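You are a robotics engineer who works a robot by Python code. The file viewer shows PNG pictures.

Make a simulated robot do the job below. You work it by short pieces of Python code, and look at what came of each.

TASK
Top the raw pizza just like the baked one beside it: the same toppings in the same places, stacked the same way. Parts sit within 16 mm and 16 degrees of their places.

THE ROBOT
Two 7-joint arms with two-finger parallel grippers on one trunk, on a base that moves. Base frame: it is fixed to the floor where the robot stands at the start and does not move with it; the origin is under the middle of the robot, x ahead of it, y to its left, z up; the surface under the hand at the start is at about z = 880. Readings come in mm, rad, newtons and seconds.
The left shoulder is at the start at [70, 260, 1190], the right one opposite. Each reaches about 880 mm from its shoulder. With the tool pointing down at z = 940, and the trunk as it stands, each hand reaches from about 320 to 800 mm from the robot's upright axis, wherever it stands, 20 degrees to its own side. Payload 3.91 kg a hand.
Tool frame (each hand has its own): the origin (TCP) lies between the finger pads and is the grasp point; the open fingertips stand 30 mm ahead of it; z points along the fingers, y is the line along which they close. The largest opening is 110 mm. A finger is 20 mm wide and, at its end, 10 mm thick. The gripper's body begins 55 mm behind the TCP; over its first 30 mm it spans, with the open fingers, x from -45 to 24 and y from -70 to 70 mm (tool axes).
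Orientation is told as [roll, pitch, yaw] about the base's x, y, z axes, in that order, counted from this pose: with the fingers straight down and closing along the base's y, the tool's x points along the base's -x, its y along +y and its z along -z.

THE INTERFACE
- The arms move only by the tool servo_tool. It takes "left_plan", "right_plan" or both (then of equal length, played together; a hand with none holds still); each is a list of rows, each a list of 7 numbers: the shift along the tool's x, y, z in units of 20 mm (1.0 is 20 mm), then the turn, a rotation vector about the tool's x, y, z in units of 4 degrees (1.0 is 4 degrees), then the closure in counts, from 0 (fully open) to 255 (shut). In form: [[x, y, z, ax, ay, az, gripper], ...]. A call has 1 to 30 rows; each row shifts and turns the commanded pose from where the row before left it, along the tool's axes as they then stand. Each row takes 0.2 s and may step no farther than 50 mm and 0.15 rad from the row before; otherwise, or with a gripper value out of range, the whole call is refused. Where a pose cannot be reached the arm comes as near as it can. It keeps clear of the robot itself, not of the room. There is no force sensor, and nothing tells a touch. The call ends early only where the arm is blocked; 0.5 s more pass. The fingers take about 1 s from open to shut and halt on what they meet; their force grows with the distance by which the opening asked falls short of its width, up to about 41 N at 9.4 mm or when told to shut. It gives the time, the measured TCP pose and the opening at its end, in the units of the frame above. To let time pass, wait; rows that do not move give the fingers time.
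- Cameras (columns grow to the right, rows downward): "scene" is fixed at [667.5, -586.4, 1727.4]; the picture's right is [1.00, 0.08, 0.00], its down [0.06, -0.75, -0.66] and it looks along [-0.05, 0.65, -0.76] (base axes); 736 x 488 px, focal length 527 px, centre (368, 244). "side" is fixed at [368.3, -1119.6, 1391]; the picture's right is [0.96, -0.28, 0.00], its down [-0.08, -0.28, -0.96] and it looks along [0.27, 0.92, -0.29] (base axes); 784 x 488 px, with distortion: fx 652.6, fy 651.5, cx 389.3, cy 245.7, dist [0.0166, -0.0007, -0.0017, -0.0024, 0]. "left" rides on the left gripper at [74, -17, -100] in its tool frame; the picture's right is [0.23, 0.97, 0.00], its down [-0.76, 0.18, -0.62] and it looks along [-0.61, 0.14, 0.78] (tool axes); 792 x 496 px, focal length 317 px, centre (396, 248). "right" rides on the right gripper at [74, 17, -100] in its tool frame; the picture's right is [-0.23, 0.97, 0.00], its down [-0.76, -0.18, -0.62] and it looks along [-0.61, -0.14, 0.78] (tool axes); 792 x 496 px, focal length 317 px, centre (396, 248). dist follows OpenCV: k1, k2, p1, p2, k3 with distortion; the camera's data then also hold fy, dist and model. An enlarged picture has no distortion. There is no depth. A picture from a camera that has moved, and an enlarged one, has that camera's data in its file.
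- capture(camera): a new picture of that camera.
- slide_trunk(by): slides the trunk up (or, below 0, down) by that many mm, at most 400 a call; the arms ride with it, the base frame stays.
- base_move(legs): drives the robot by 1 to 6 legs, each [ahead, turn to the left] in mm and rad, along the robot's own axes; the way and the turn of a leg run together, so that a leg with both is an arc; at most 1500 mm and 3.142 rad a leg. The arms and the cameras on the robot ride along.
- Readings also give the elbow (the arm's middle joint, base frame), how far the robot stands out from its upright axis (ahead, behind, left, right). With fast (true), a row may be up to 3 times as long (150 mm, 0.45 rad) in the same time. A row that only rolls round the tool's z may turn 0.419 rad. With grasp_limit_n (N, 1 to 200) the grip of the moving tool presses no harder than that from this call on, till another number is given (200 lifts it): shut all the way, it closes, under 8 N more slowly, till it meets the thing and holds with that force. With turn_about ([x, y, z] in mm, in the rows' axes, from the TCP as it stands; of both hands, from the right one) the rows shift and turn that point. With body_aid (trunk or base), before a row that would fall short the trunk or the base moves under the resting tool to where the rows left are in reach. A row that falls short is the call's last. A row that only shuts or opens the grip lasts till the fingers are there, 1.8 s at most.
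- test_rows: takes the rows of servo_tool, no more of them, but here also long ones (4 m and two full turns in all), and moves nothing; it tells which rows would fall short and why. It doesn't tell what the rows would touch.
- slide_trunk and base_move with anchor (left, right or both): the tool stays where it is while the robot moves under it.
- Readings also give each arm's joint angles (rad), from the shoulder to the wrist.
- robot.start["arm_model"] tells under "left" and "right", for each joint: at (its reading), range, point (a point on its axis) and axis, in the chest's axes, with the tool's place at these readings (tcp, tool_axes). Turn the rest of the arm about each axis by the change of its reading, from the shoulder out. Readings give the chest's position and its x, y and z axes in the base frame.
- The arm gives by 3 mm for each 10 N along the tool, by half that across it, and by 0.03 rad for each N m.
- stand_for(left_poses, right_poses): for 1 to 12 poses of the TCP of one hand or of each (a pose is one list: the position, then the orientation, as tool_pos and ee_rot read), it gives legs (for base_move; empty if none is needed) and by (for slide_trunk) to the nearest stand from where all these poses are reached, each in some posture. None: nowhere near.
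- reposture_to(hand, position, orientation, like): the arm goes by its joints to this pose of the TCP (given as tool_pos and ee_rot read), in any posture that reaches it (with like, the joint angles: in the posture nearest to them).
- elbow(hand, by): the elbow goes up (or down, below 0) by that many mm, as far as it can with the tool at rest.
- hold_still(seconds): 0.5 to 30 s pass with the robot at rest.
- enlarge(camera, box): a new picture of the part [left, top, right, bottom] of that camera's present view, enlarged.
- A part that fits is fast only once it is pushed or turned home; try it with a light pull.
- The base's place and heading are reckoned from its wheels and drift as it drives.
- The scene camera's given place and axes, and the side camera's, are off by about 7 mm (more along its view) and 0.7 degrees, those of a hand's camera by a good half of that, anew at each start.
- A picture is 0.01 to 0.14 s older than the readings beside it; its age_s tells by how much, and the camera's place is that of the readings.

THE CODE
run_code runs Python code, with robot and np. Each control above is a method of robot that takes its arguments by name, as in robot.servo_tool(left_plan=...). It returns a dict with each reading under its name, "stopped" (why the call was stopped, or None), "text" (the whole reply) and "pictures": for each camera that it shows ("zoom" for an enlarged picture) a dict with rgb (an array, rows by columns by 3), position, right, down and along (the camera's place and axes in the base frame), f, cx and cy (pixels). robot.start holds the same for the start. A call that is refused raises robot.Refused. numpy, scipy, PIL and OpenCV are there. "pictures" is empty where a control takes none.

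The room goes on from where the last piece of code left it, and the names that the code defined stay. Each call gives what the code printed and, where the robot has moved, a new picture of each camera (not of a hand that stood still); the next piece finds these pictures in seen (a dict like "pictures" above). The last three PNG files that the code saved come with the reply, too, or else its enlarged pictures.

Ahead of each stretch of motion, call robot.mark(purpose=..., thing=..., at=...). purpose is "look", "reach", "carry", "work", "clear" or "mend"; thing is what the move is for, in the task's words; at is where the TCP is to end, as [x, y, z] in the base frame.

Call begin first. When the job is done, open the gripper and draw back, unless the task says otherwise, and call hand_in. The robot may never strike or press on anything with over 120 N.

Request:
begin()

```text
The code runs in /workdir/runs/start0.
time_s: 0.0
left_tool_pos: [582.3, 248.3, 1175.1]
left_ee_rot: [0.001, -0.001, -0.002]
left_gripper_width: 110.1
left_joint angles: [2.295, 0.316, -2.173, 1.307, -1.461, 0.74, 2.389]
left_elbow: [359.4, 353.4, 1417.5]
right_tool_pos: [365.6, -125.5, 1129.0]
right_ee_rot: [0.0, 0.0, -0.001]
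right_gripper_width: 110.1
right_joint angles: [2.131, 0.377, -1.447, 2.271, -1.459, 0.606, -2.751]
right_elbow: [376.1, -368.7, 1385.2]
trunk travel left (down, up): [-700.0, 240.0]
robot x, y, heading: [-2.2, 1.4, -0.002]
stands out: [636.0, 284.0, 437.0, 438.0]
chest position: [0.5, 0.8, 1189.2]
chest axes: [[1.0, 0.0, -0.0002], [0.0, 1.0, 0.0], [0.0002, 0.0, 1.0]]
at 0 s; pictures: scene, right, left, side
```

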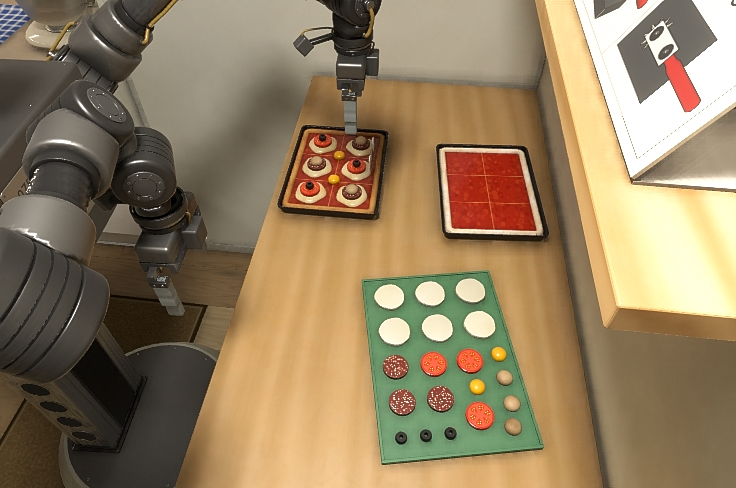

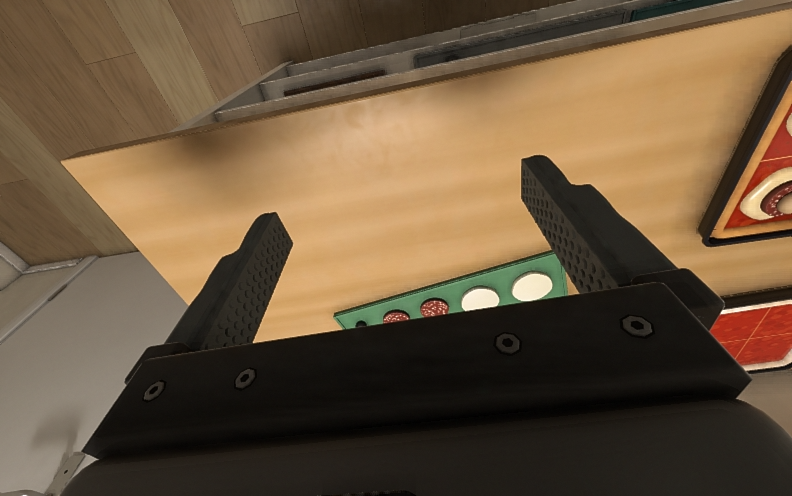

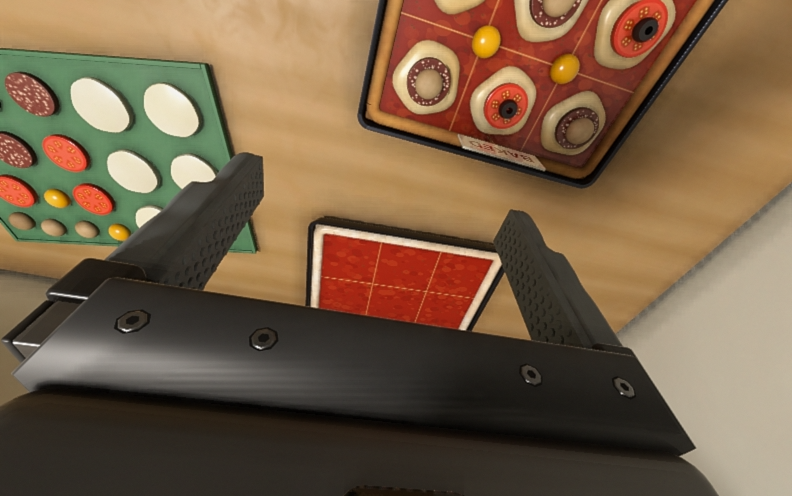

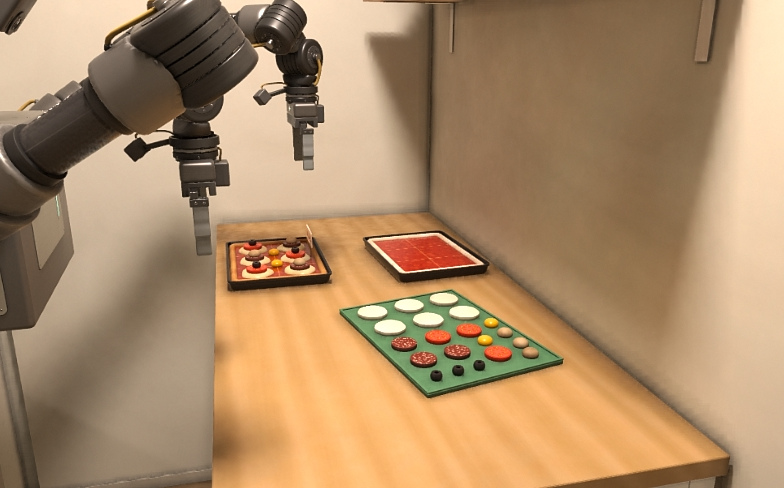

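```python
from PIL import Image
import json
print(robot.start.keys())
for k,v in robot.start['pictures'].items():
    print(k,{a:b for a,b in v.items() if a!='rgb'})
print(robot.start['arm_model'])
Z={}
def zoom(cam,box,name):
    r=robot.enlarge(camera=cam,box=box)
    p=r['pictures']['zoom']; Z[name]=p
    Image.fromarray(p['rgb']).save(name+'.png')
    print(name,p['rgb'].shape,{a:b for a,b in p.items() if a!='rgb'})
    return p
zoom('scene',[260,115,410,225],'s_baked')
zoom('scene',[420,135,570,245],'s_raw')
zoom('scene',[345,260,565,470],'s_board')
```

```text
dict_keys(['stopped', 'text', 'time_s', 'left_tool_pos', 'left_ee_rot', 'left_gripper_width', 'left_joint angles', 'left_elbow', 'right_tool_pos', 'right_ee_rot', 'right_gripper_width', 'right_joint angles', 'right_elbow', 'trunk travel left (down, up)', 'robot x, y, heading', 'stands out', 'chest position', 'chest axes', 'pictures', 'arm_model'])
scene {'position': array([ 667.5, -586.4, 1727.4]), 'right': array([0.9971, 0.0758, 0.    ]), 'down': array([ 0.0572, -0.7529, -0.6557]), 'along': array([-0.0497,  0.6538, -0.755 ]), 'f': 526.8, 'cx': 368.0, 'cy': 244.0, 'age_s': 0.049}
right {'position': array([ 292.1, -108.7, 1228.7]), 'right': array([ 2.278e-01,  9.737e-01, -4.000e-04]), 'down': array([ 0.7625, -0.1782,  0.622 ]), 'along': array([ 0.6056, -0.142 , -0.7831]), 'f': 317.4, 'cx': 396.0, 'cy': 248.0, 'age_s': 0.043}
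left {'position': array([ 507.7,  232.3, 1274.2]), 'right': array([-0.2271,  0.9739,  0.0013]), 'down': array([0.7615, 0.1768, 0.6236]), 'along': array([ 0.6071,  0.1426, -0.7818]), 'f': 317.4, 'cx': 396.0, 'cy': 248.0, 'age_s': 0.038}
side {'position': array([  368.3, -1119.6,  1391. ]), 'right': array([ 0.9598, -0.2808,  0.    ]), 'down': array([-0.0826, -0.2823, -0.9557]), 'along': array([ 0.2684,  0.9173, -0.2942]), 'f': 652.6, 'cx': 389.3, 'cy': 245.7, 'fy': 651.5, 'dist': array([ 0.0166, -0.0007, -0.0017, -0.0024,  0.    ]), 'model': 'radial', 'age_s': 0.018}
{'left': {'at': [2.29493, 0.31678, -2.17311, 1.30743, -1.45997, 0.73985, 2.38953], 'range': [[-1.15192, 2.96706], [-0.40143, 2.56563], [-2.56563, 2.56563], [0.03491, 2.51327], [-1.46608, 1.46608], [-2.00713, 2.00713], [-3.00197, 3.00197]], 'point': [[69.8, 187.8, 0.1], [69.8, 260.1, 0.1], [150.6, 295.5, 71.6], [356.7, 353.7, 230.5], [543.6, 212.7, 232.5], [581.8, 248.4, 175.2], [581.8, 248.4, 120.2]], 'axis': [[0.0, -1.0, 0.0], [-0.6627, 0.0, 0.7489], [-0.7116, -0.3115, -0.6297], [0.4139, 0.5384, -0.7341], [-0.5393, -0.5046, -0.6742], [-0.6831, 0.7303, -0.0002], [-0.0002, 0.0001, 1.0]], 'slides': [False, False, False, False, False, False, False], 'tcp': [581.8, 248.4, -14.8], 'tool_axes': [[-1.0, 0.0001, -0.0002], [0.0001, 1.0, -0.0001], [0.0002, -0.0001, -1.0]]}, 'right': {'at': [2.13087, 0.37699, -1.44758, 2.27102, -1.45997, 0.60633, -2.75046], 'range': [[-1.15192, 2.96706], [-0.40143, 2.56563], [-2.56563, 2.56563], [0.03491, 2.51327], [-1.46608, 1.46608], [-2.00713, 2.00713], [-3.00197, 3.00197]], 'point': [[69.8, -187.8, 0.1], [69.8, -260.2, 0.1], [159.2, -302.0, 56.2], [375.4, -370.9, 196.3], [324.5, -142.4, 193.0], [365.3, -125.5, 129.3], [365.3, -125.4, 74.3]], 'axis': [[0.0, -1.0, 0.0], [0.5314, 0.0, -0.8471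], [0.7877, -0.3681, 0.4941], [-0.5657, -0.1142, 0.8167], [0.7597, 0.3132, 0.57], [-0.3815, 0.9244, 0.0005], [0.0, 0.0006, -1.0]], 'slides': [False, False, False, False, False, False, False], 'tcp': [365.3, -125.4, -60.7], 'tool_axes': [[-1.0, -0.0003, 0.0], [-0.0003, 1.0, 0.0006], [0.0, 0.0006, -1.0]]}}
s_baked (488, 736, 3) {'position': array([ 667.5, -586.4, 1727.4]), 'right': array([0.9971, 0.0758, 0.    ]), 'down': array([ 0.0572, -0.7529, -0.6557]), 'along': array([-0.0497,  0.6538, -0.755 ]), 'f': 2336.9, 'cx': 514.4, 'cy': 572.3, 'age_s': 0.049}
s_raw (488, 736, 3) {'position': array([ 667.5, -586.4, 1727.4]), 'right': array([0.9971, 0.0758, 0.    ]), 'down': array([ 0.0572, -0.7529, -0.6557]), 'along': array([-0.0497,  0.6538, -0.755 ]), 'f': 2336.9, 'cx': -195.4, 'cy': 483.6, 'age_s': 0.049}
s_board (488, 736, 3) {'position': array([ 667.5, -586.4, 1727.4]), 'right': array([0.9971, 0.0758, 0.    ]), 'down': array([ 0.0572, -0.7529, -0.6557]), 'along': array([-0.0497,  0.6538, -0.755 ]), 'f': 1224.1, 'cx': 165.8, 'cy': -37.2, 'age_s': 0.049}
at 0 s; pictures: s_baked.png, s_raw.png, s_board.png
```

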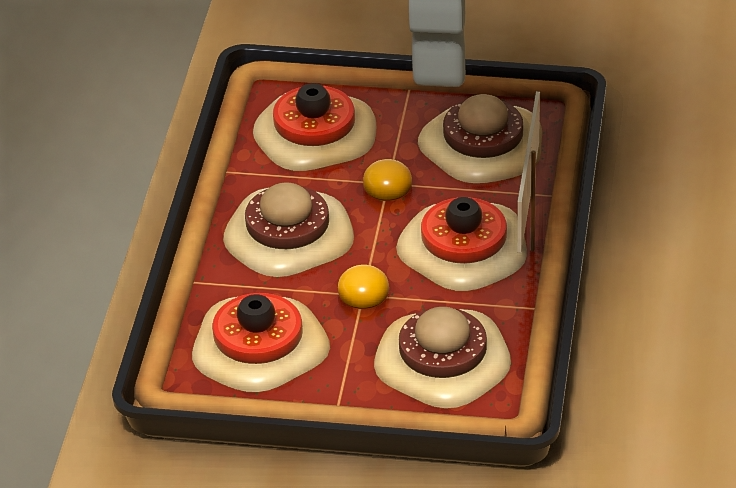

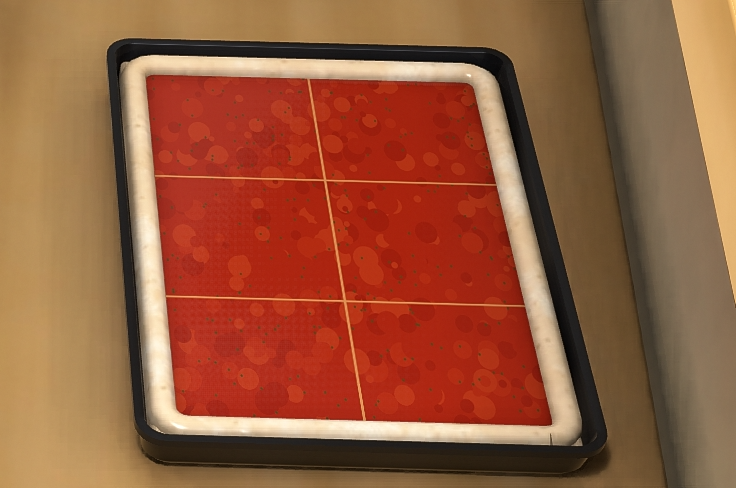

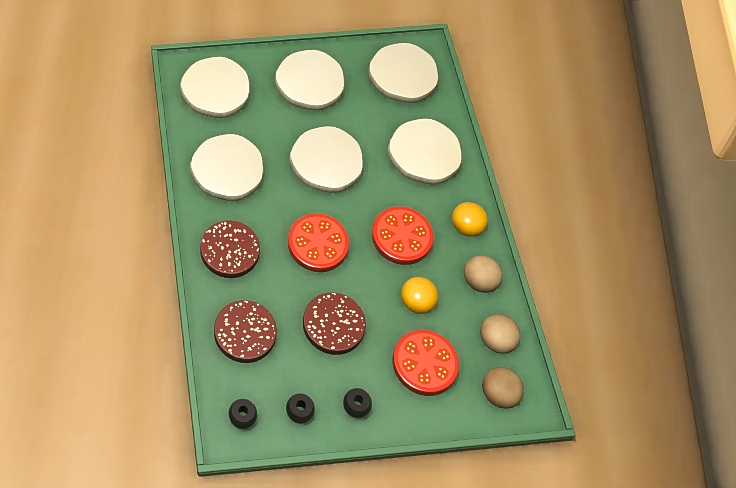

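```python
zoom('side',[215,215,345,300],'d_baked')
zoom('side',[355,215,495,300],'d_raw')
zoom('side',[335,275,570,410],'d_board')
```

```text
d_baked (488, 784, 3) {'position': array([  368.3, -1119.6,  1391. ]), 'right': array([ 0.9598, -0.2808,  0.    ]), 'down': array([-0.0826, -0.2823, -0.9557]), 'along': array([ 0.2684,  0.9173, -0.2942]), 'f': 3746.3, 'cx': 1017.9, 'cy': 176.2, 'age_s': 0.018}
d_raw (488, 784, 3) {'position': array([  368.3, -1119.6,  1391. ]), 'right': array([ 0.9598, -0.2808,  0.    ]), 'down': array([-0.0826, -0.2823, -0.9557]), 'along': array([ 0.2684,  0.9173, -0.2942]), 'f': 3652.2, 'cx': 191.8, 'cy': 177.7, 'age_s': 0.018}
d_board (488, 784, 3) {'position': array([  368.3, -1119.6,  1391. ]), 'right': array([ 0.9598, -0.2808,  0.    ]), 'down': array([-0.0826, -0.2823, -0.9557]), 'along': array([ 0.2684,  0.9173, -0.2942]), 'f': 2175.7, 'cx': 180.9, 'cy': -79.4, 'age_s': 0.018}
at 0 s; pictures: d_baked.png, d_raw.png, d_board.png
```

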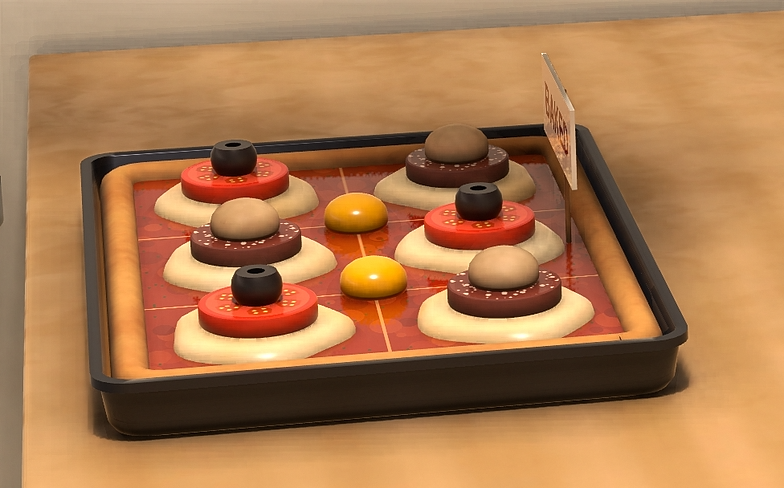

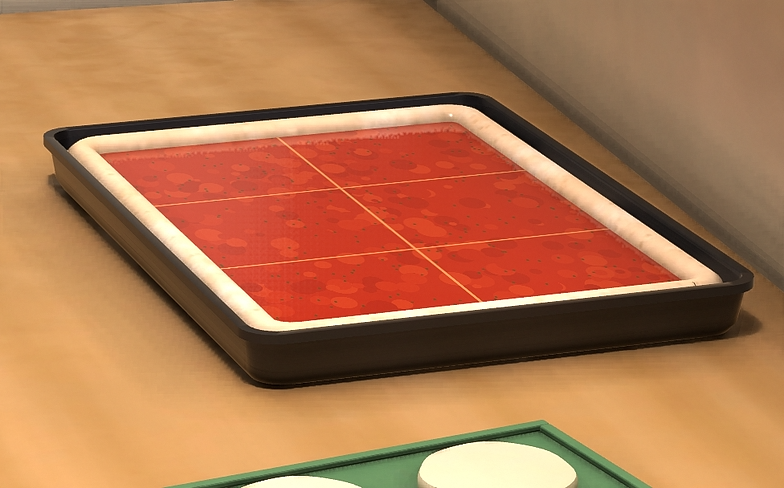

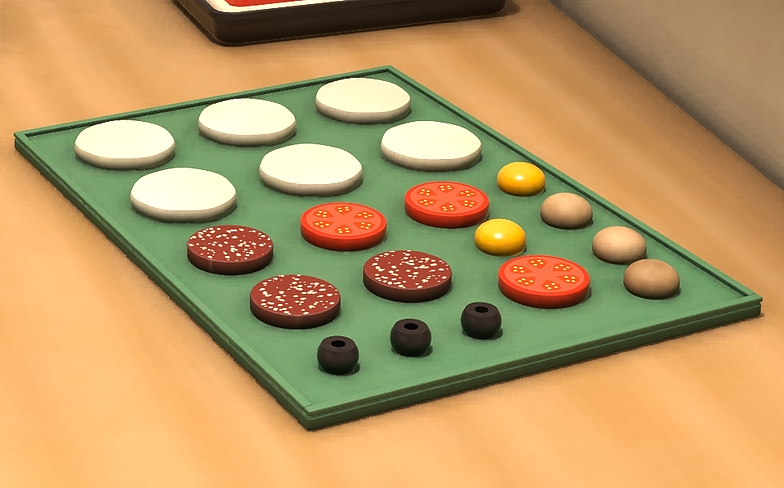

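```python
zoom('left',[350,0,730,200],'l_baked')
zoom('left',[0,40,280,260],'l_board')
zoom('left',[290,200,520,340],'l_raw')
```

```text
l_baked (496, 792, 3) {'position': array([ 507.7,  232.3, 1274.2]), 'right': array([-0.2271,  0.9739,  0.0013]), 'down': array([0.7615, 0.1768, 0.6236]), 'along': array([ 0.6071,  0.1426, -0.7818]), 'f': 661.6, 'cx': 95.9, 'cy': 516.9, 'age_s': 0.038}
l_board (496, 792, 3) {'position': array([ 507.7,  232.3, 1274.2]), 'right': array([-0.2271,  0.9739,  0.0013]), 'down': array([0.7615, 0.1768, 0.6236]), 'along': array([ 0.6071,  0.1426, -0.7818]), 'f': 715.6, 'cx': 892.8, 'cy': 468.9, 'age_s': 0.038}
l_raw (496, 792, 3) {'position': array([ 507.7,  232.3, 1274.2]), 'right': array([-0.2271,  0.9739,  0.0013]), 'down': array([0.7615, 0.1768, 0.6236]), 'along': array([ 0.6071,  0.1426, -0.7818]), 'f': 1093.0, 'cx': 365.0, 'cy': 172.2, 'age_s': 0.038}
at 0 s; pictures: l_baked.png, l_board.png, l_raw.png
```

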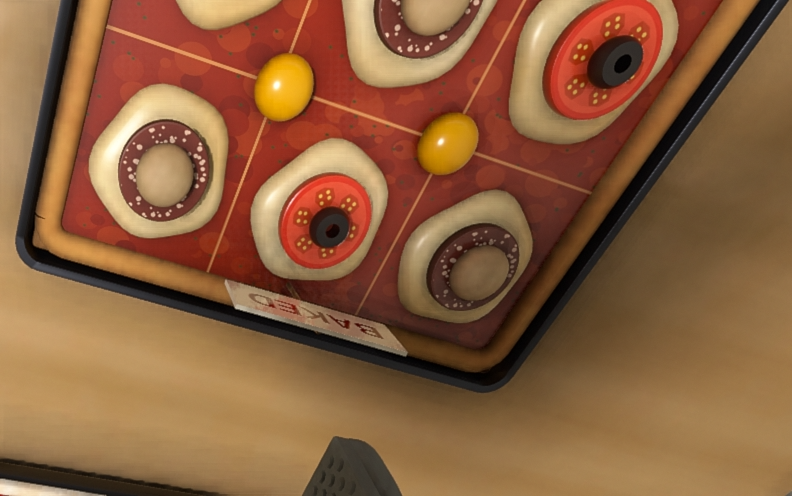

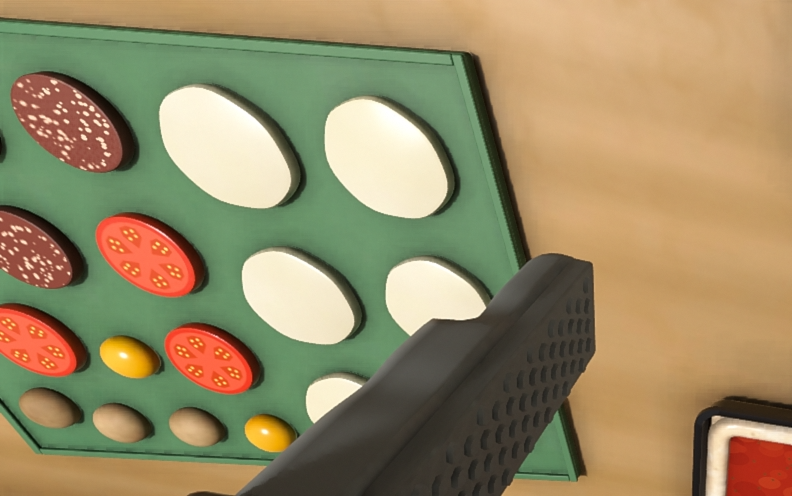

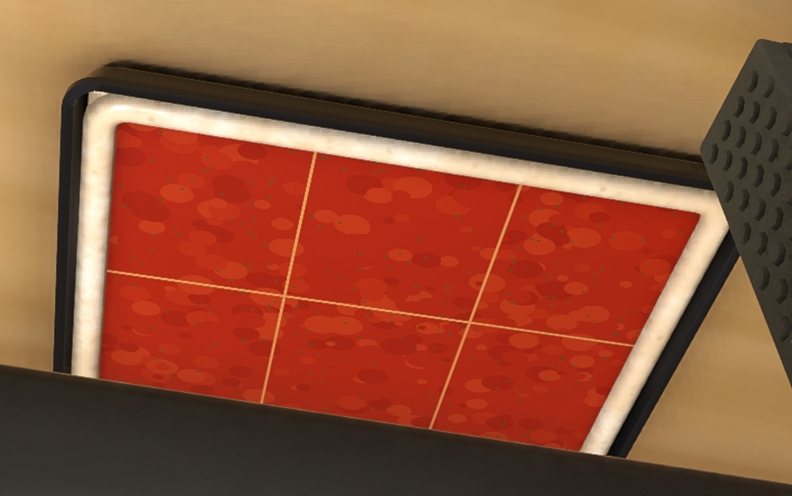

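```python
import cv2
def ray(p,u,v):
    d=p['right']*(u-p['cx'])/p['f']+p['down']*(v-p['cy'])/p.get('fy',p['f'])+p['along']
    return np.array(p['position'],float),d/np.linalg.norm(d)
def onz(p,u,v,z):
    o,d=ray(p,u,v); return o+d*(z-o[2])/d[2]
def tri(obs):
    A=np.zeros((3,3));b=np.zeros(3);R=[]
    for p,u,v in obs:
        o,d=ray(p,u,v);M=np.eye(3)-np.outer(d,d);A+=M;b+=M@o;R.append((o,M))
    X=np.linalg.solve(A,b)
    return X,[round(float(np.linalg.norm(M@(X-o))),1) for o,M in R]
def proj(p,X):
    d=np.array(X,float)-p['position'];z=d@p['along']
    return np.array([p['cx']+p['f']*(d@p['right'])/z,p['cy']+p.get('fy',p['f'])*(d@p['down'])/z])
np.set_printoptions(precision=1,suppress=True,linewidth=160)
print('raw x1',tri([(Z['s_raw'],325.5,180.5),(Z['d_raw'],343,188),(Z['l_raw'],469.5,323)]))
print('raw x2',tri([(Z['s_raw'],344.5,301),(Z['d_raw'],415,249),(Z['l_raw'],285.5,296)]))
print('ch',tri([(Z['s_board'],215,85),(Z['d_board'],125,140),(Z['l_board'],385,156)]))
print('ch',tri([(Z['s_board'],227,165),(Z['d_board'],183,189),(Z['l_board'],226,146)]))
print('tom',tri([(Z['s_board'],318,240),(Z['d_board'],343,221),(Z['l_board'],146,255)]))
print('tom',tri([(Z['s_board'],402,233),(Z['d_board'],446,200),(Z['l_board'],208,359)]))
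print('olive',tri([(Z['s_baked'],464,206),(Z['d_baked'],479,188),(Z['l_baked'],332,231)]))
print('olive',tri([(Z['s_baked'],312,93),(Z['d_baked'],233,144),(Z['l_baked'],623,64)]))
zoom('scene',[360,270,500,350],'s_b1')
zoom('scene',[370,340,530,410],'s_b2')
zoom('scene',[380,385,540,470],'s_b3')
```

```text
raw x1 (array([874.1, 368.2, 901.3]), [5.2, 1.6, 3.8])
raw x2 (array([876.9, 277.9, 900.6]), [4.8, 1.6, 3.5])
ch (array([663.9,   6.4, 896.8]), [3.3, 3.1, 1.8])
ch (array([676.8, -69.6, 896.9]), [3.3, 3.3, 2.0])
tom (array([ 747.9, -130.4,  896.7]), [2.6, 2.4, 1.5])
tom (array([ 811.4, -120. ,  896.7]), [2.4, 2.0, 1.3])
olive (array([570.5, 365.9, 927.1]), [5.1, 2.3, 3.5])
olive (array([478.1, 457. , 927.4]), [6.4, 2.8, 4.4])
s_b1 (488, 736, 3) {'position': array([ 667.5, -586.4, 1727.4]), 'right': array([1. , 0.1, 0. ]), 'down': array([ 0.1, -0.8, -0.7]), 'along': array([-0. ,  0.7, -0.8]), 'f': 2769.3, 'cx': 42.1, 'cy': -103.0, 'age_s': 0.049}
s_b2 (488, 736, 3) {'position': array([ 667.5, -586.4, 1727.4]), 'right': array([1. , 0.1, 0. ]), 'down': array([ 0.1, -0.8, -0.7]), 'along': array([-0. ,  0.7, -0.8]), 'f': 2423.1, 'cx': -9.2, 'cy': -358.6, 'age_s': 0.049}
s_b3 (488, 736, 3) {'position': array([ 667.5, -586.4, 1727.4]), 'right': array([1. , 0.1, 0. ]), 'down': array([ 0.1, -0.8, -0.7]), 'along': array([-0. ,  0.7, -0.8]), 'f': 2423.1, 'cx': -55.2, 'cy': -600.1, 'age_s': 0.049}
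at 0 s; pictures: s_b1.png, s_b2.png, s_b3.png
```

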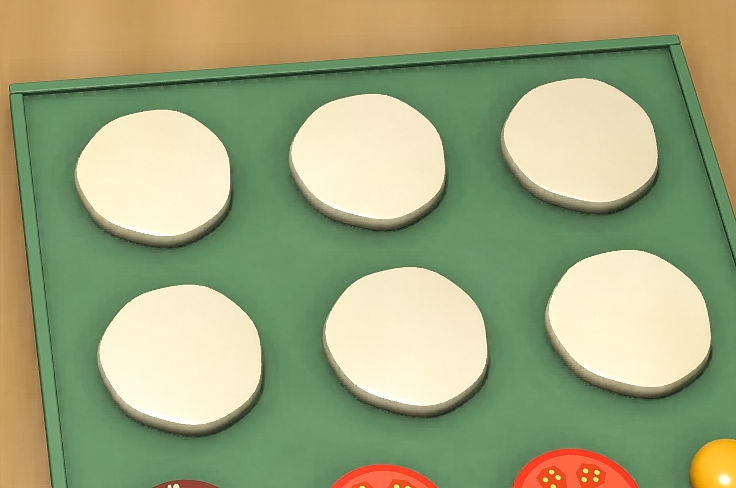

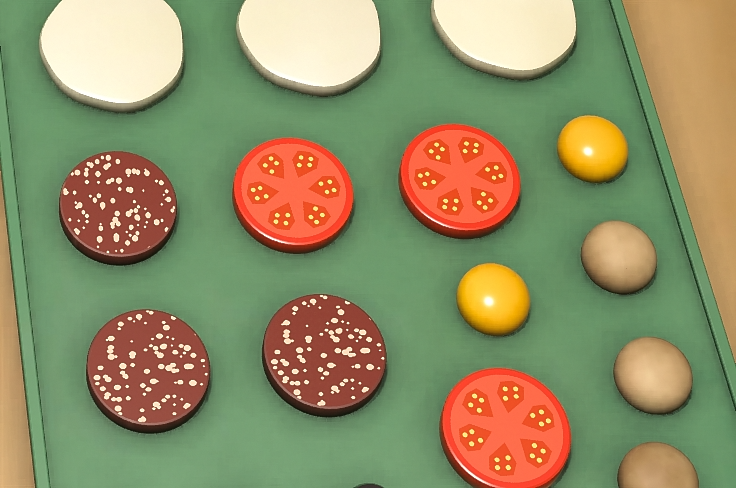

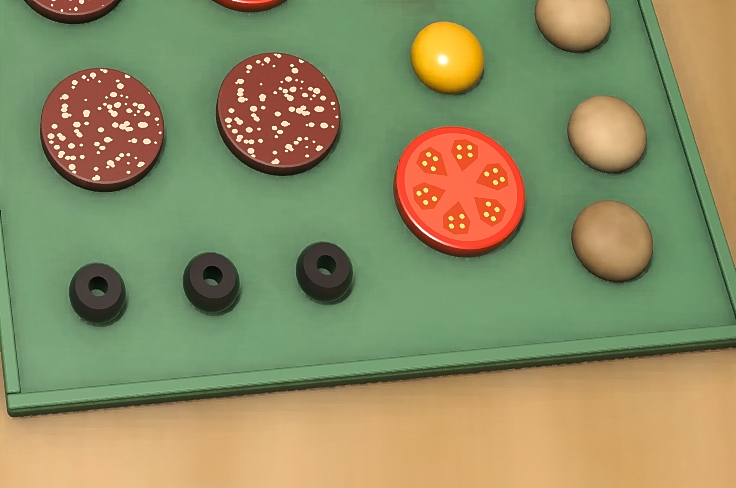

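```python
S=robot.start['pictures']
def und(p,u,v):
    if 'dist' not in p: return u,v
    K=np.array([[p['f'],0,p['cx']],[0,p['fy'],p['cy']],[0,0,1]])
    q=cv2.undistortPoints(np.array([[[u,v]]],float),K,p['dist'],P=K)[0,0]
    return q[0],q[1]
sc,sd,rc,lc=S['scene'],S['side'],S['right'],S['left']
print('table corners',onz(sc,313,76,880),onz(sc,536,86,880),onz(sc,178,487,880),onz(sc,601,487,880))
print('side',onz(sd,*und(sd,217,223),880),onz(sd,*und(sd,428,212),880),onz(sd,*und(sd,729,457),880),onz(sd,*und(sd,213,487),880))
print('right',onz(rc,62,160,880),onz(rc,790,8,880))
for z in (200,250,300,350): print('base rim',z,onz(sc,218,358,z),onz(sc,170,343,z),onz(sc,62,440,z))
for z in (1480,1520): print('shelf',onz(sc,616,307,z),onz(sc,540,0,z))
print('cabinet', [onz(rc,288,66,z) for z in (50,100,150)])
items0={}
pb=Z['s_board']
px={'c1':(215,85),'c2':(310,77),'c3':(404,70),'c4':(227,164),'c5':(326,156),'c6':(425,148),'s1':(230,246),'s2':(245,328),'s3':(334,320),
't1':(318,239),'t2':(402,233),'t3':(426,360),'y1':(470,218),'y2':(420,294),'m1':(483,273),'m2':(500,333),'m3':(503,387),'o1':(243,413),'o2':(300,408),'o3':(357,402)}
for k,(u,v) in px.items():
    items0[k]=onz(pb,u,v,897); print(k,items0[k])
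print('board',[onz(pb,u,v,892) for u,v in [(152,46),(447,25),(574,431),(197,467)]])
print('raw',[onz(Z['s_raw'],u,v,897) for u,v in [(146,75),(472,84),(552,425),(177,414),(325.5,180.5),(344.5,301)]])
for yaw in (0,-0.6,0.9):
    P=[[830,233,930,0,0,yaw],[920,233,930,0,0,yaw],[918,414,930,0,0,yaw],[828,414,930,0,0,yaw],[665,6,920,0,0,yaw],[875,-220,920,0,0,yaw],[700,-255,920,0,0,yaw],[918,414,1000,0,0,yaw],[875,-220,1000,0,0,yaw]]
    for h in ('left','right'):
        try:
            r=robot.stand_for(**{h+'_poses':P}); print(yaw,h,r['text'])
        except Exception as e: print(yaw,h,e)
```

```text
table corners [400.4 788.9 880. ] [1048.6  785.3  880. ] [ 360.6 -362.7  880. ] [1002.2 -313.9  880. ]
side [404.8 839.4 880. ] [1056.4  791.1  880. ] [ 995.1 -544.5  880. ] [ 352.5 -418.2  880. ]
right [ 348.5 -516.6  880. ] [378.8 225.4 880. ]
base rim 200 [120.4 212.8 200. ] [-52.  255.1 200. ] [-261.5  -82.4  200. ]
base rim 250 [138.4 186.6 250. ] [-28.5 227.5 250. ] [-231.1  -98.9  250. ]
base rim 300 [156.3 160.5 300. ] [ -4.9 200.  300. ] [-200.7 -115.4  300. ]
base rim 350 [174.2 134.3 350. ] [ 18.6 172.4 350. ] [-170.3 -131.9  350. ]
shelf [ 794.1 -408.5 1480. ] [ 804.2  -23.3 1480. ]
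shelf [ 773.6 -437.2 1520. ] [ 782.1 -114.3 1520. ]
cabinet [array([ 386.1, -492.6,   50. ]), array([ 382.1, -476.3,  100. ]), array([ 378.1, -460. ,  150. ])]
c1 [663.5   2.3 897. ]
c2 [741.9  16.4 897. ]
c3 [820.1  29.5 897. ]
c4 [676.7 -72.6 897. ]
c5 [754.4 -59.3 897. ]
c6 [832.8 -46.  897. ]
s1 [ 682.  -143.5  897. ]
s2 [ 695.3 -207.2  897. ]
s3 [ 758.8 -196.3  897. ]
t1 [ 747.7 -132.7  897. ]
t2 [ 810.9 -122.9  897. ]
t3 [ 822.6 -221.2  897. ]
y1 [ 863.1 -106.2  897. ]
y2 [ 821.4 -171.5  897. ]
m1 [ 868.7 -151.3  897. ]
m2 [ 876.4 -197.2  897. ]
m3 [ 874.5 -236.6  897. ]
o1 [ 696.  -268.2  897. ]
o2 [ 734.7 -261.9  897. ]
o3 [ 773.6 -254.7  897. ]
board [array([607.9,  42.3, 892. ]), array([860.6,  84.4, 892. ]), array([ 920.6, -261.6,  892. ]), array([ 666.9, -304.7,  892. ])]
raw [array([779. , 446.5, 897. ]), array([958.5, 452.4, 897. ]), array([968.6, 197.2, 897. ]), array([788.9, 190.7, 897. ]), array([872.2, 366. , 897. ]), array([875.4, 275.1, 897. ])]
0 left legs: None
by: None
0 right legs: None
by: None
-0.6 left legs: [[0.0, 0.785], [106.1, 0.0], [0.0, -1.833]]
by: 0.0
-0.6 right legs: None
by: None
0.9 left legs: [[0.0, 0.785], [106.1, 0.0], [0.0, -1.833]]
by: 0.0
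0.9 right legs: None
by: None
at 0 s; pictures: scene, side
```

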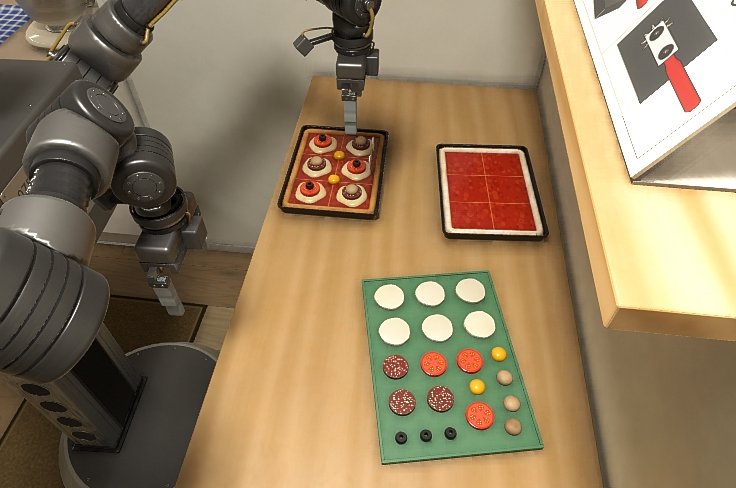

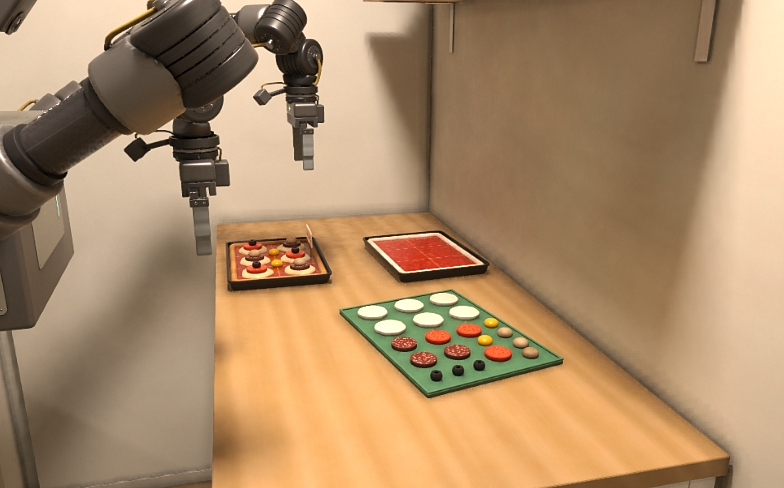

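```python
from scipy.spatial.transform import Rotation as Rot
from scipy.optimize import least_squares
AM=robot.start['arm_model']
R0=np.array([[-1,0,0],[0,1,0],[0,0,-1.]])
def Rtool(rpy): return Rot.from_euler('xyz',rpy).as_matrix()@R0
def fk(q,h='left',full=False):
    m=AM[h];R=np.eye(3);t=np.zeros(3);pts=[]
    for i in range(7):
        a=np.array(m['axis'][i]);a/=np.linalg.norm(a);p=np.array(m['point'][i])
        pts.append(R@p+t)
        Ri=Rot.from_rotvec(a*(q[i]-m['at'][i])).as_matrix()
        t=t+R@(p-Ri@p);R=R@Ri
    P=R@np.array(m['tcp'])+t;Rt=R@np.array(m['tool_axes']).T
    return (P,Rt,pts) if full else (P,Rt)
q=np.array(AM['left']['at'])
for e in (0.035,0.3,0.5,0.7,0.9,1.3):
    qq=q.copy();qq[3]=e;P,Rt,pts=fk(qq,full=True);print(e,np.linalg.norm(pts[5]-pts[1]))
targets=[[830,233,925],[920,233,925],[918,414,925],[828,414,925],[665,6,920],[875,-236,920],[696,-268,920]]
def dists(bx,by,hd,dz=0):
    c,s=np.cos(hd),np.sin(hd)
    sh=np.array([bx+70*c-260*s,by+70*s+260*c,1189+dz])
    return sh,np.array([np.linalg.norm(np.array(t)+[0,0,190]-sh) for t in targets])
for st in [(75,75,-1.047),(90,0,-1.047),(90,-20,-1.047),(90,-50,-0.9),(100,0,-1.2),(100,0,-1.3),(110,-20,-1.1)]:
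    print(st,*dists(*st))
zoom('scene',[20,310,260,488],'s_base')
zoom('right',[180,0,792,160],'r_cab')
```

```text
0.035 624.8366882740337
0.3 626.4821465242917
0.5 620.906420372018
0.7 609.5335544749847
0.9 592.5005276375427
1.3 542.3625810548108
(75, 75, -1.047) [ 335.2  144.4 1189. ] [508.1 596.1 646.4 566.6 366.3 665.1 553.7]
(90, 0, -1.047) [ 350.2   69.4 1189. ] [512.3 597.5 668.3 593.8 330.7 612.4 489.6]
(90, -20, -1.047) [ 350.2   49.4 1189. ] [519.1 603.2 678.9 605.6 327.5 602.6 476. ]
(90, -50, -0.9) [ 337.2   56.8 1189. ] [528.6 613.4 685.9 611.5 341.  617.4 490.4]
(100, 0, -1.2) [ 367.7   29.  1189. ] [510.7 593.4 675.7 604.7 308.5 577.8 449.7]
(100, 0, -1.3) [ 369.3    2.1 1189. ] [520.7 601.8 690.1 621.  306.1 564.5 431.2]
(110, -20, -1.1) [ 373.5   35.6 1189. ] [502.9 585.8 667.2 596.1 303.5 575.8 449.9]
s_base (488, 736, 3) {'position': array([ 667.5, -586.4, 1727.4]), 'right': array([1. , 0.1, 0. ]), 'down': array([ 0.1, -0.8, -0.7]), 'along': array([-0. ,  0.7, -0.8]), 'f': 1444.2, 'cx': 993.1, 'cy': -180.9, 'age_s': 0.049}
r_cab (496, 792, 3) {'position': array([ 292.1, -108.7, 1228.7]), 'right': array([ 0.2,  1. , -0. ]), 'down': array([ 0.8, -0.2,  0.6]), 'along': array([ 0.6, -0.1, -0.8]), 'f': 410.8, 'cx': 279.5, 'cy': 320.9, 'age_s': 0.043}
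at 0 s; pictures: s_base.png, r_cab.png
```

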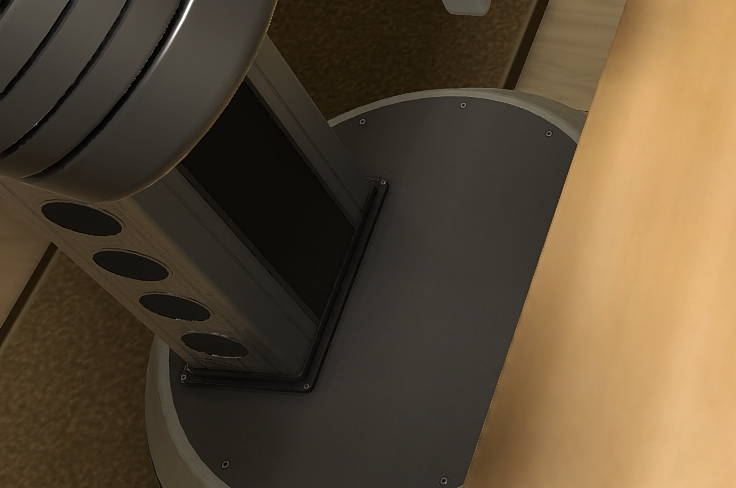

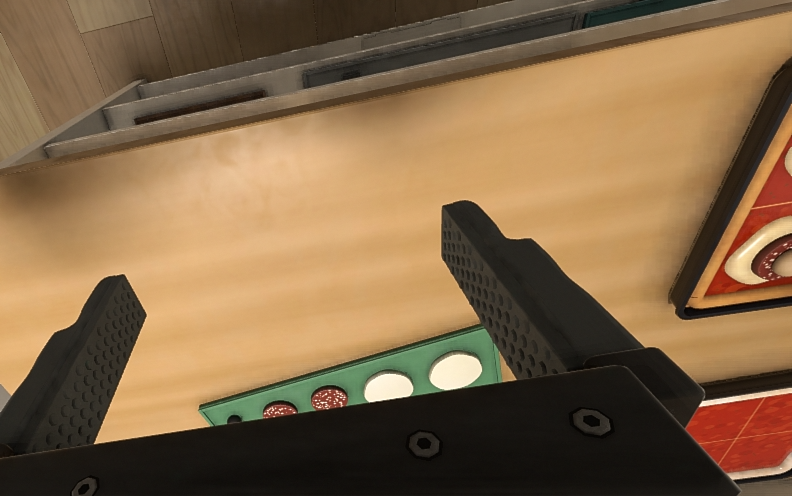

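```python
print([onz(Z['r_cab'],142,80,z) for z in (0,40,80)])
for z in (180,220,260,300):
    pts=np.array([onz(Z['s_base'],u,v,z)[:2] for u,v in [(340,115),(400,96),(480,88),(540,96),(583,112),(153,345),(146,390),(150,450),(160,485)]])
    print(z,np.linalg.norm(pts,axis=1))
lo=np.array(AM['left']['range'])[:,0];hi=np.array(AM['left']['range'])[:,1]
def ik(P,yaw,st,q0,dz=0):
    bx,by,hd=st
    Rb=Rot.from_euler('z',hd).as_matrix()
    Pc=Rb.T@(np.array(P,float)-[bx,by,1189+dz]);Rc=Rb.T@Rtool([0,0,yaw])
    def f(q):
        p,R=fk(q)
        return np.r_[p-Pc,300*Rot.from_matrix(R@Rc.T).as_rotvec(),0.3*(q-q0)]
    r=least_squares(f,np.clip(q0,lo+.021,hi-.021),bounds=(lo+.02,hi-.02))
    return r.x,np.linalg.norm(r.fun[:6])
np.set_printoptions(precision=2)
for st in [(100,0,-1.05),(100,0,-0.95),(100,0,-1.15),(100,25,-1.15)]:
    print(st); qq=q.copy()
    for P,yaw in [([665,6,1020],-0.6),([665,6,920],-0.6),([830,233,925],-0.6),([918,414,925],-0.6),([918,414,1010],-0.6),([875,-236,920],-0.6),([696,-268,920],-0.6)]:
        qq,e=ik(P,yaw,st,qq);print(P,qq,round(e,2),fk(qq,full=True)[2][3])
```

```text
[array([ 380.1, -497.8,    0. ]), array([ 377.2, -485.1,   40. ]), array([ 374.4, -472.4,   80. ])]
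180 [288.7 280.9 273.5 271.5 271.6 287.8 288.3 289.  290. ]
220 [258.6 252.7 250.2 253.5 258.4 267.5 271.5 277.3 281.6]
260 [228.5 225.  228.  237.3 247.3 248.8 256.5 267.6 275.1]
300 [198.6 197.8 207.5 223.2 238.5 231.9 243.6 260.1 270.8]
(100, 0, -1.05)
[665, 6, 1020] [ 2.65  1.27 -2.55  2.39 -1.45  0.27  2.98] 61.98 [153.83 616.   102.22]
[665, 6, 920] [ 2.41  1.48 -2.55  2.38 -1.45 -0.04  2.88] 21.7 [123.23 635.39  21.49]
[830, 233, 925] [ 1.33  1.95 -1.47  1.54 -1.45  0.09  1.63] 0.0 [-36.06 623.56  29.17]
[918, 414, 925] [ 0.3   1.74 -1.54  0.62 -0.69  1.02  1.42] 0.0 [ 60.46 638.17  33.73]
[918, 414, 1010] [ 0.13  1.89 -1.42  0.67 -0.68  1.14  1.43] 0.0 [ 63.06 628.83  90.38]
[875, -236, 920] [-1.12  2.55  0.12  1.17 -0.5   0.73  2.74] 0.0 [367.31 469.27 109.16]
[696, -268, 920] [-1.09  2.45  0.66  1.73 -0.94  0.27  2.98] 0.0 [350.07 486.47 119.96]
(100, 0, -0.95)
[665, 6, 1020] [ 2.69  1.25 -2.55  2.37 -1.45  0.29  2.91] 9.65 [152.58 613.11 112.75]
[665, 6, 920] [ 2.36  1.33 -2.55  2.33 -1.31 -0.01  2.84] 0.0 [164.13 623.13  58.99]
[830, 233, 925] [ 1.17  1.8  -1.31  1.54 -1.45  0.09  1.68] 0.0 [ 20.98 635.5   29.17]
[918, 414, 925] [-0.3   1.8  -0.94  0.74 -0.58  0.98  1.56] 0.01 [105.1  634.51  52.33]
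[918, 414, 1010] [-0.21  1.93 -1.05  0.76 -0.65  1.1   1.52] 0.0 [108.09 623.34 103.77]
[875, -236, 920] [-1.13  2.55  0.38  1.21 -0.7   0.61  2.62] 32.34 [371.36 463.   109.88]
[696, -268, 920] [-1.13  2.55  0.74  1.68 -0.94  0.29  2.95] 14.27 [373.65 455.19 117.47]
(100, 0, -1.15)
[665, 6, 1020] [ 2.56  1.32 -2.55  2.36 -1.45  0.23  2.98] 117.26 [152.23 622.07  79.74]
[665, 6, 920] [ 2.32  1.52 -2.55  2.41 -1.45 -0.14  2.98] 65.17 [113.02 637.28   5.03]
[830, 233, 925] [ 1.39  2.09 -1.55  1.52 -1.45  0.09  1.56] 0.0 [-87.65 604.38  29.05]
[918, 414, 925] [ 0.9   1.78 -2.23  0.53 -0.58  1.11  1.46] 0.0 [ 14.28 635.18  19.93]
[918, 414, 1010] [ 0.5   1.89 -1.89  0.58 -0.62  1.22  1.43] 0.0 [ 17.84 628.8   74.4 ]
[875, -236, 920] [ 1.71  0.99 -1.91  0.98 -1.43  0.19  2.12] 0.0 [302.39 559.31  23.18]
[696, -268, 920] [ 1.72  1.01 -1.81  1.77 -1.45  0.05  2.87] 0.0 [294.78 564.87  25.62]
(100, 25, -1.15)
[665, 6, 1020] [ 2.59  1.3  -2.55  2.34 -1.45  0.25  2.98] 95.76 [152.89 620.29  86.8 ]
[665, 6, 920] [ 2.36  1.5  -2.55  2.39 -1.45 -0.09  2.98] 46.56 [118.42 636.44  12.79]
[830, 233, 925] [ 1.38  2.06 -1.53  1.57 -1.45  0.09  1.64] 0.0 [-77.08 609.    29.29]
[918, 414, 925] [ 0.78  1.81 -1.97  0.62 -0.77  0.99  1.35] 0.0 [ 18.78 634.72  34.94]
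[918, 414, 1010] [ 0.44  1.92 -1.7   0.67 -0.79  1.11  1.34] 0.0 [ 23.66 626.13  89.83]
[875, -236, 920] [ 1.68  0.9  -1.88  0.85 -1.45  0.2   2.07] 0.0 [327.27 538.49  19.18]
[696, -268, 920] [ 1.7   0.95 -1.79  1.68 -1.45  0.06  2.85] 0.0 [314.12 549.64  25.26]
at 0 s; pictures: none, as the robot has not moved
```

```python
def rows_between(P0,Rm0,P1,Rm1,g):
    d=Rm0.T@(np.array(P1,float)-P0)/20
    w=Rot.from_matrix(Rm0.T@Rm1).as_rotvec()/np.radians(4)
    return [*map(float,d),*map(float,w),float(g)]
def test_virtual(st,poses,dz=0):
    bx,by,hd=st;Rb=Rot.from_euler('z',hd).as_matrix()
    P=np.array(robot.start['left_tool_pos']);Rm=Rtool(robot.start['left_ee_rot']);rows=[]
    for p in poses:
        P1=Rb.T@(np.array(p[:3],float)-[bx,by,dz]);R1=Rb.T@Rtool([0,0,p[3]])
        rows.append(rows_between(P,Rm,P1,R1,0));P,Rm=P1,R1
    return robot.test_rows(left_plan=rows)
for st in [(105,0,-0.85),(105,0,-0.95),(105,0,-1.05)]:
  for yaw in (-0.62,0.17,0.95):
    y2=yaw-0.13
    poses=[[665,6,1000,yaw],[665,6,920,yaw],[665,6,980,yaw],[920,416,980,y2],[920,416,925,y2],[920,416,980,y2],[877,-236,980,yaw],[877,-236,920,yaw],[877,-236,980,yaw],[830,233,980,y2],[696,-268,980,yaw],[696,-268,920,yaw]]
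    r=test_virtual(st,poses);print(st,yaw,dists(*st)[1].round(),r['text'])
```

```text
(105, 0, -0.85) -0.62 [502. 589. 647. 569. 347. 642. 527.] left hand would fall short: row 4, 5, 6, 7, 10, 11 (row 4: joint 3, 5 at its end (1 is at the shoulder); short by 411.0 mm and 0.105 rad; another posture of the arm reaches the last pose; with body_aid the robot looks for a place from which the rows are in reach)
(105, 0, -0.85) 0.17 [502. 589. 647. 569. 347. 642. 527.] left hand would fall short: row 1, 2, 3, 4, 5, 6, 7, 10, 11, 12 (row 1: joint 5, 7 at its end (1 is at the shoulder); short by 204.0 mm and 0.628 rad; another posture of the arm reaches the last pose; with body_aid the robot looks for a place from which the rows are in reach)
(105, 0, -0.85) 0.95 [502. 589. 647. 569. 347. 642. 527.] left hand would fall short: row 1, 2, 3, 4, 5, 6, 7, 8, 9, 10, 11, 12 (row 1: joint 5, 7 at its end (1 is at the shoulder); short by 249.0 mm and 1.344 rad; another posture of the arm reaches the last pose; with body_aid the robot looks for a place from which the rows are in reach)
(105, 0, -0.95) -0.62 [498. 584. 650. 574. 330. 619. 502.] left hand would fall short: row 4, 5, 6, 7, 10, 11 (row 4: joint 3, 5 at its end (1 is at the shoulder); short by 475.0 mm and 0.14 rad; another posture of the arm reaches the last pose; with body_aid the robot looks for a place from which the rows are in reach)
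(105, 0, -0.95) 0.17 [498. 584. 650. 574. 330. 619. 502.] left hand would fall short: row 1, 2, 3, 4, 5, 6, 7, 10, 11, 12 (row 1: joint 5, 7 at its end (1 is at the shoulder); short by 247.0 mm and 0.733 rad; another posture of the arm reaches the last pose; with body_aid the robot looks for a place from which the rows are in reach)
(105, 0, -0.95) 0.95 [498. 584. 650. 574. 330. 619. 502.] left hand would fall short: row 1, 2, 3, 4, 5, 6, 7, 8, 9, 10, 11, 12 (row 1: joint 5, 7 at its end (1 is at the shoulder); short by 291.0 mm and 1.449 rad; another posture of the arm reaches the last pose; with body_aid the robot looks for a place from which the rows are in reach)
(105, 0, -1.05) -0.62 [498. 583. 656. 582. 316. 599. 478.] left hand would fall short: row 1, 2, 3, 4, 5, 6, 7, 10, 11 (row 1: joint 3, 5 at its end (1 is at the shoulder); short by 64.0 mm and 0.07 rad; another posture of the arm reaches the last pose; with body_aid the robot looks for a place from which the rows are in reach)
(105, 0, -1.05) 0.17 [498. 583. 656. 582. 316. 599. 478.] left hand would fall short: row 1, 2, 3, 4, 5, 6, 7, 10, 11, 12 (row 1: joint 5, 7 at its end (1 is at the shoulder); short by 293.0 mm and 0.838 rad; another posture of the arm reaches the last pose; with body_aid the robot looks for a place from which the rows are in reach)
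(105, 0, -1.05) 0.95 [498. 583. 656. 582. 316. 599. 478.] left hand would fall short: row 1, 2, 3, 4, 5, 6, 7, 8, 9, 10, 11, 12 (row 1: joint 5, 7 at its end (1 is at the shoulder); short by 336.0 mm and 1.571 rad; another posture of the arm reaches the last pose; with body_aid the robot looks for a place from which the rows are in reach)
at 0 s; pictures: scene, side
```

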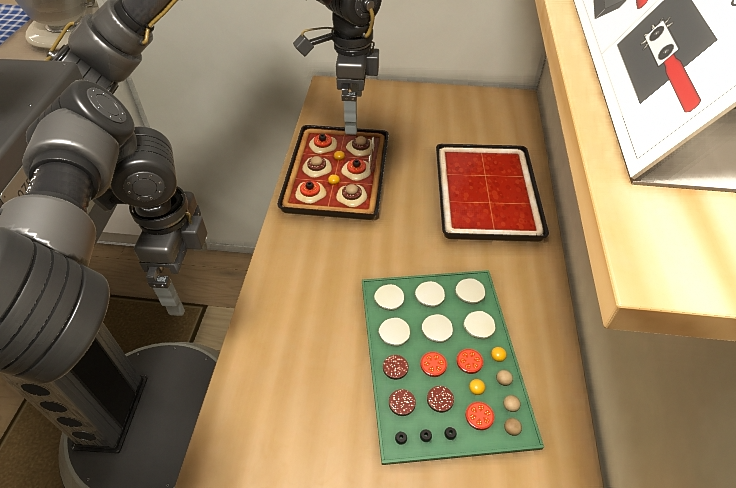

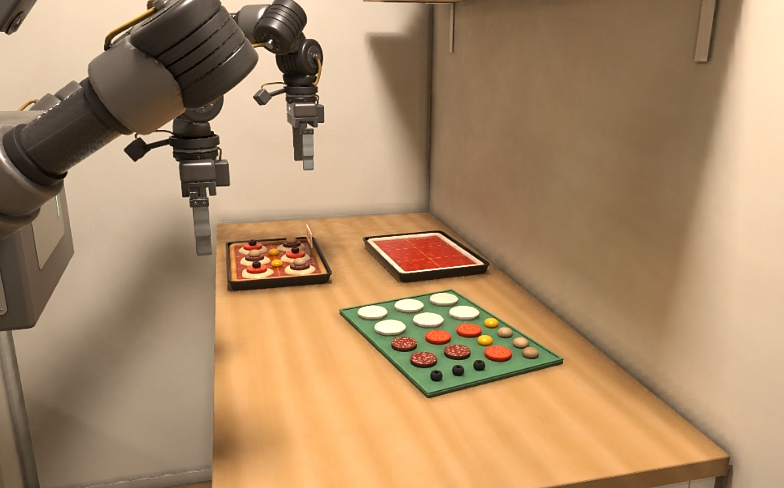

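```python
for st in [(112,-100,-0.55),(112,-70,-0.65),(112,-40,-0.75)]:
  for dz in (-60,40,120):
    yaw=-0.62;y2=yaw-0.13
    poses=[[665,6,1000,yaw],[665,6,920,yaw],[665,6,980,yaw],[920,416,980,y2],[920,416,925,y2],[920,416,980,y2],[877,-236,980,yaw],[877,-236,920,yaw],[877,-236,980,yaw],[830,233,980,y2],[696,-268,980,yaw],[696,-268,920,yaw]]
    r=test_virtual(st,poses,dz);print(st,dz,dists(*st,dz)[1].round(),r['text'][:170])
```

```text
(112, -100, -0.55) -60 [543. 630. 694. 616. 367. 652. 525.] left hand would fall short: row 4, 5, 6, 7, 8, 9, 10 (row 4: joint 3, 5 at its end (1 is at the shoulder); short by 311.0 mm and 0.07 rad; another posture of the arm reac
(112, -100, -0.55) 40 [555. 640. 703. 626. 385. 663. 538.] left hand would fall short: row 4, 5, 6, 7, 8, 9 (row 4: joint 3 at its end (1 is at the shoulder); short by 72.0 mm and 0.017 rad; another posture of the arm reaches the
(112, -100, -0.55) 120 [577. 659. 720. 646. 417. 682. 561.] left hand would fall short: row 4, 5, 6, 7, 8, 9 (row 4: joint 3 at its end (1 is at the shoulder); short by 59.0 mm and 0.017 rad; another posture of the arm reaches the
(112, -70, -0.65) -60 [524. 611. 674. 596. 352. 642. 519.] left hand would fall short: row 4, 5, 6, 7, 8, 9, 10, 11 (row 4: joint 3, 5 at its end (1 is at the shoulder); short by 375.0 mm and 0.105 rad; another posture of the arm
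(112, -70, -0.65) 40 [536. 621. 683. 607. 371. 653. 532.] left hand would fall short: row 4, 5, 6, 7 (row 4: joint 3 at its end (1 is at the shoulder); short by 48.0 mm and 0.017 rad; another posture of the arm reaches the last 
(112, -70, -0.65) 120 [558. 641. 701. 627. 404. 672. 556.] left hand would fall short: row 4, 5, 6, 7, 8, 9 (row 4: joint 3 at its end (1 is at the shoulder); short by 33.0 mm and 0.0 rad; another posture of the arm reaches the l
(112, -40, -0.75) -60 [507. 594. 656. 579. 339. 633. 514.] left hand would fall short: row 4, 5, 6, 7, 9, 10, 11 (row 4: joint 3, 5 at its end (1 is at the shoulder); short by 414.0 mm and 0.105 rad; another posture of the arm re
(112, -40, -0.75) 40 [519. 605. 666. 590. 359. 644. 527.] left hand would fall short: row 4, 5, 6, 7, 10, 11 (row 4: joint 3, 5 at its end (1 is at the shoulder); short by 350.0 mm and 0.087 rad; another posture of the arm reach
(112, -40, -0.75) 120 [543. 625. 684. 610. 393. 663. 551.] left hand would fall short: row 7, 8, 9, 10, 11, 12 (row 7: joint 4, 5 at its end (1 is at the shoulder); short by 545.0 mm and 0.105 rad; another posture of the arm reac
at 0 s; pictures: scene, side
```

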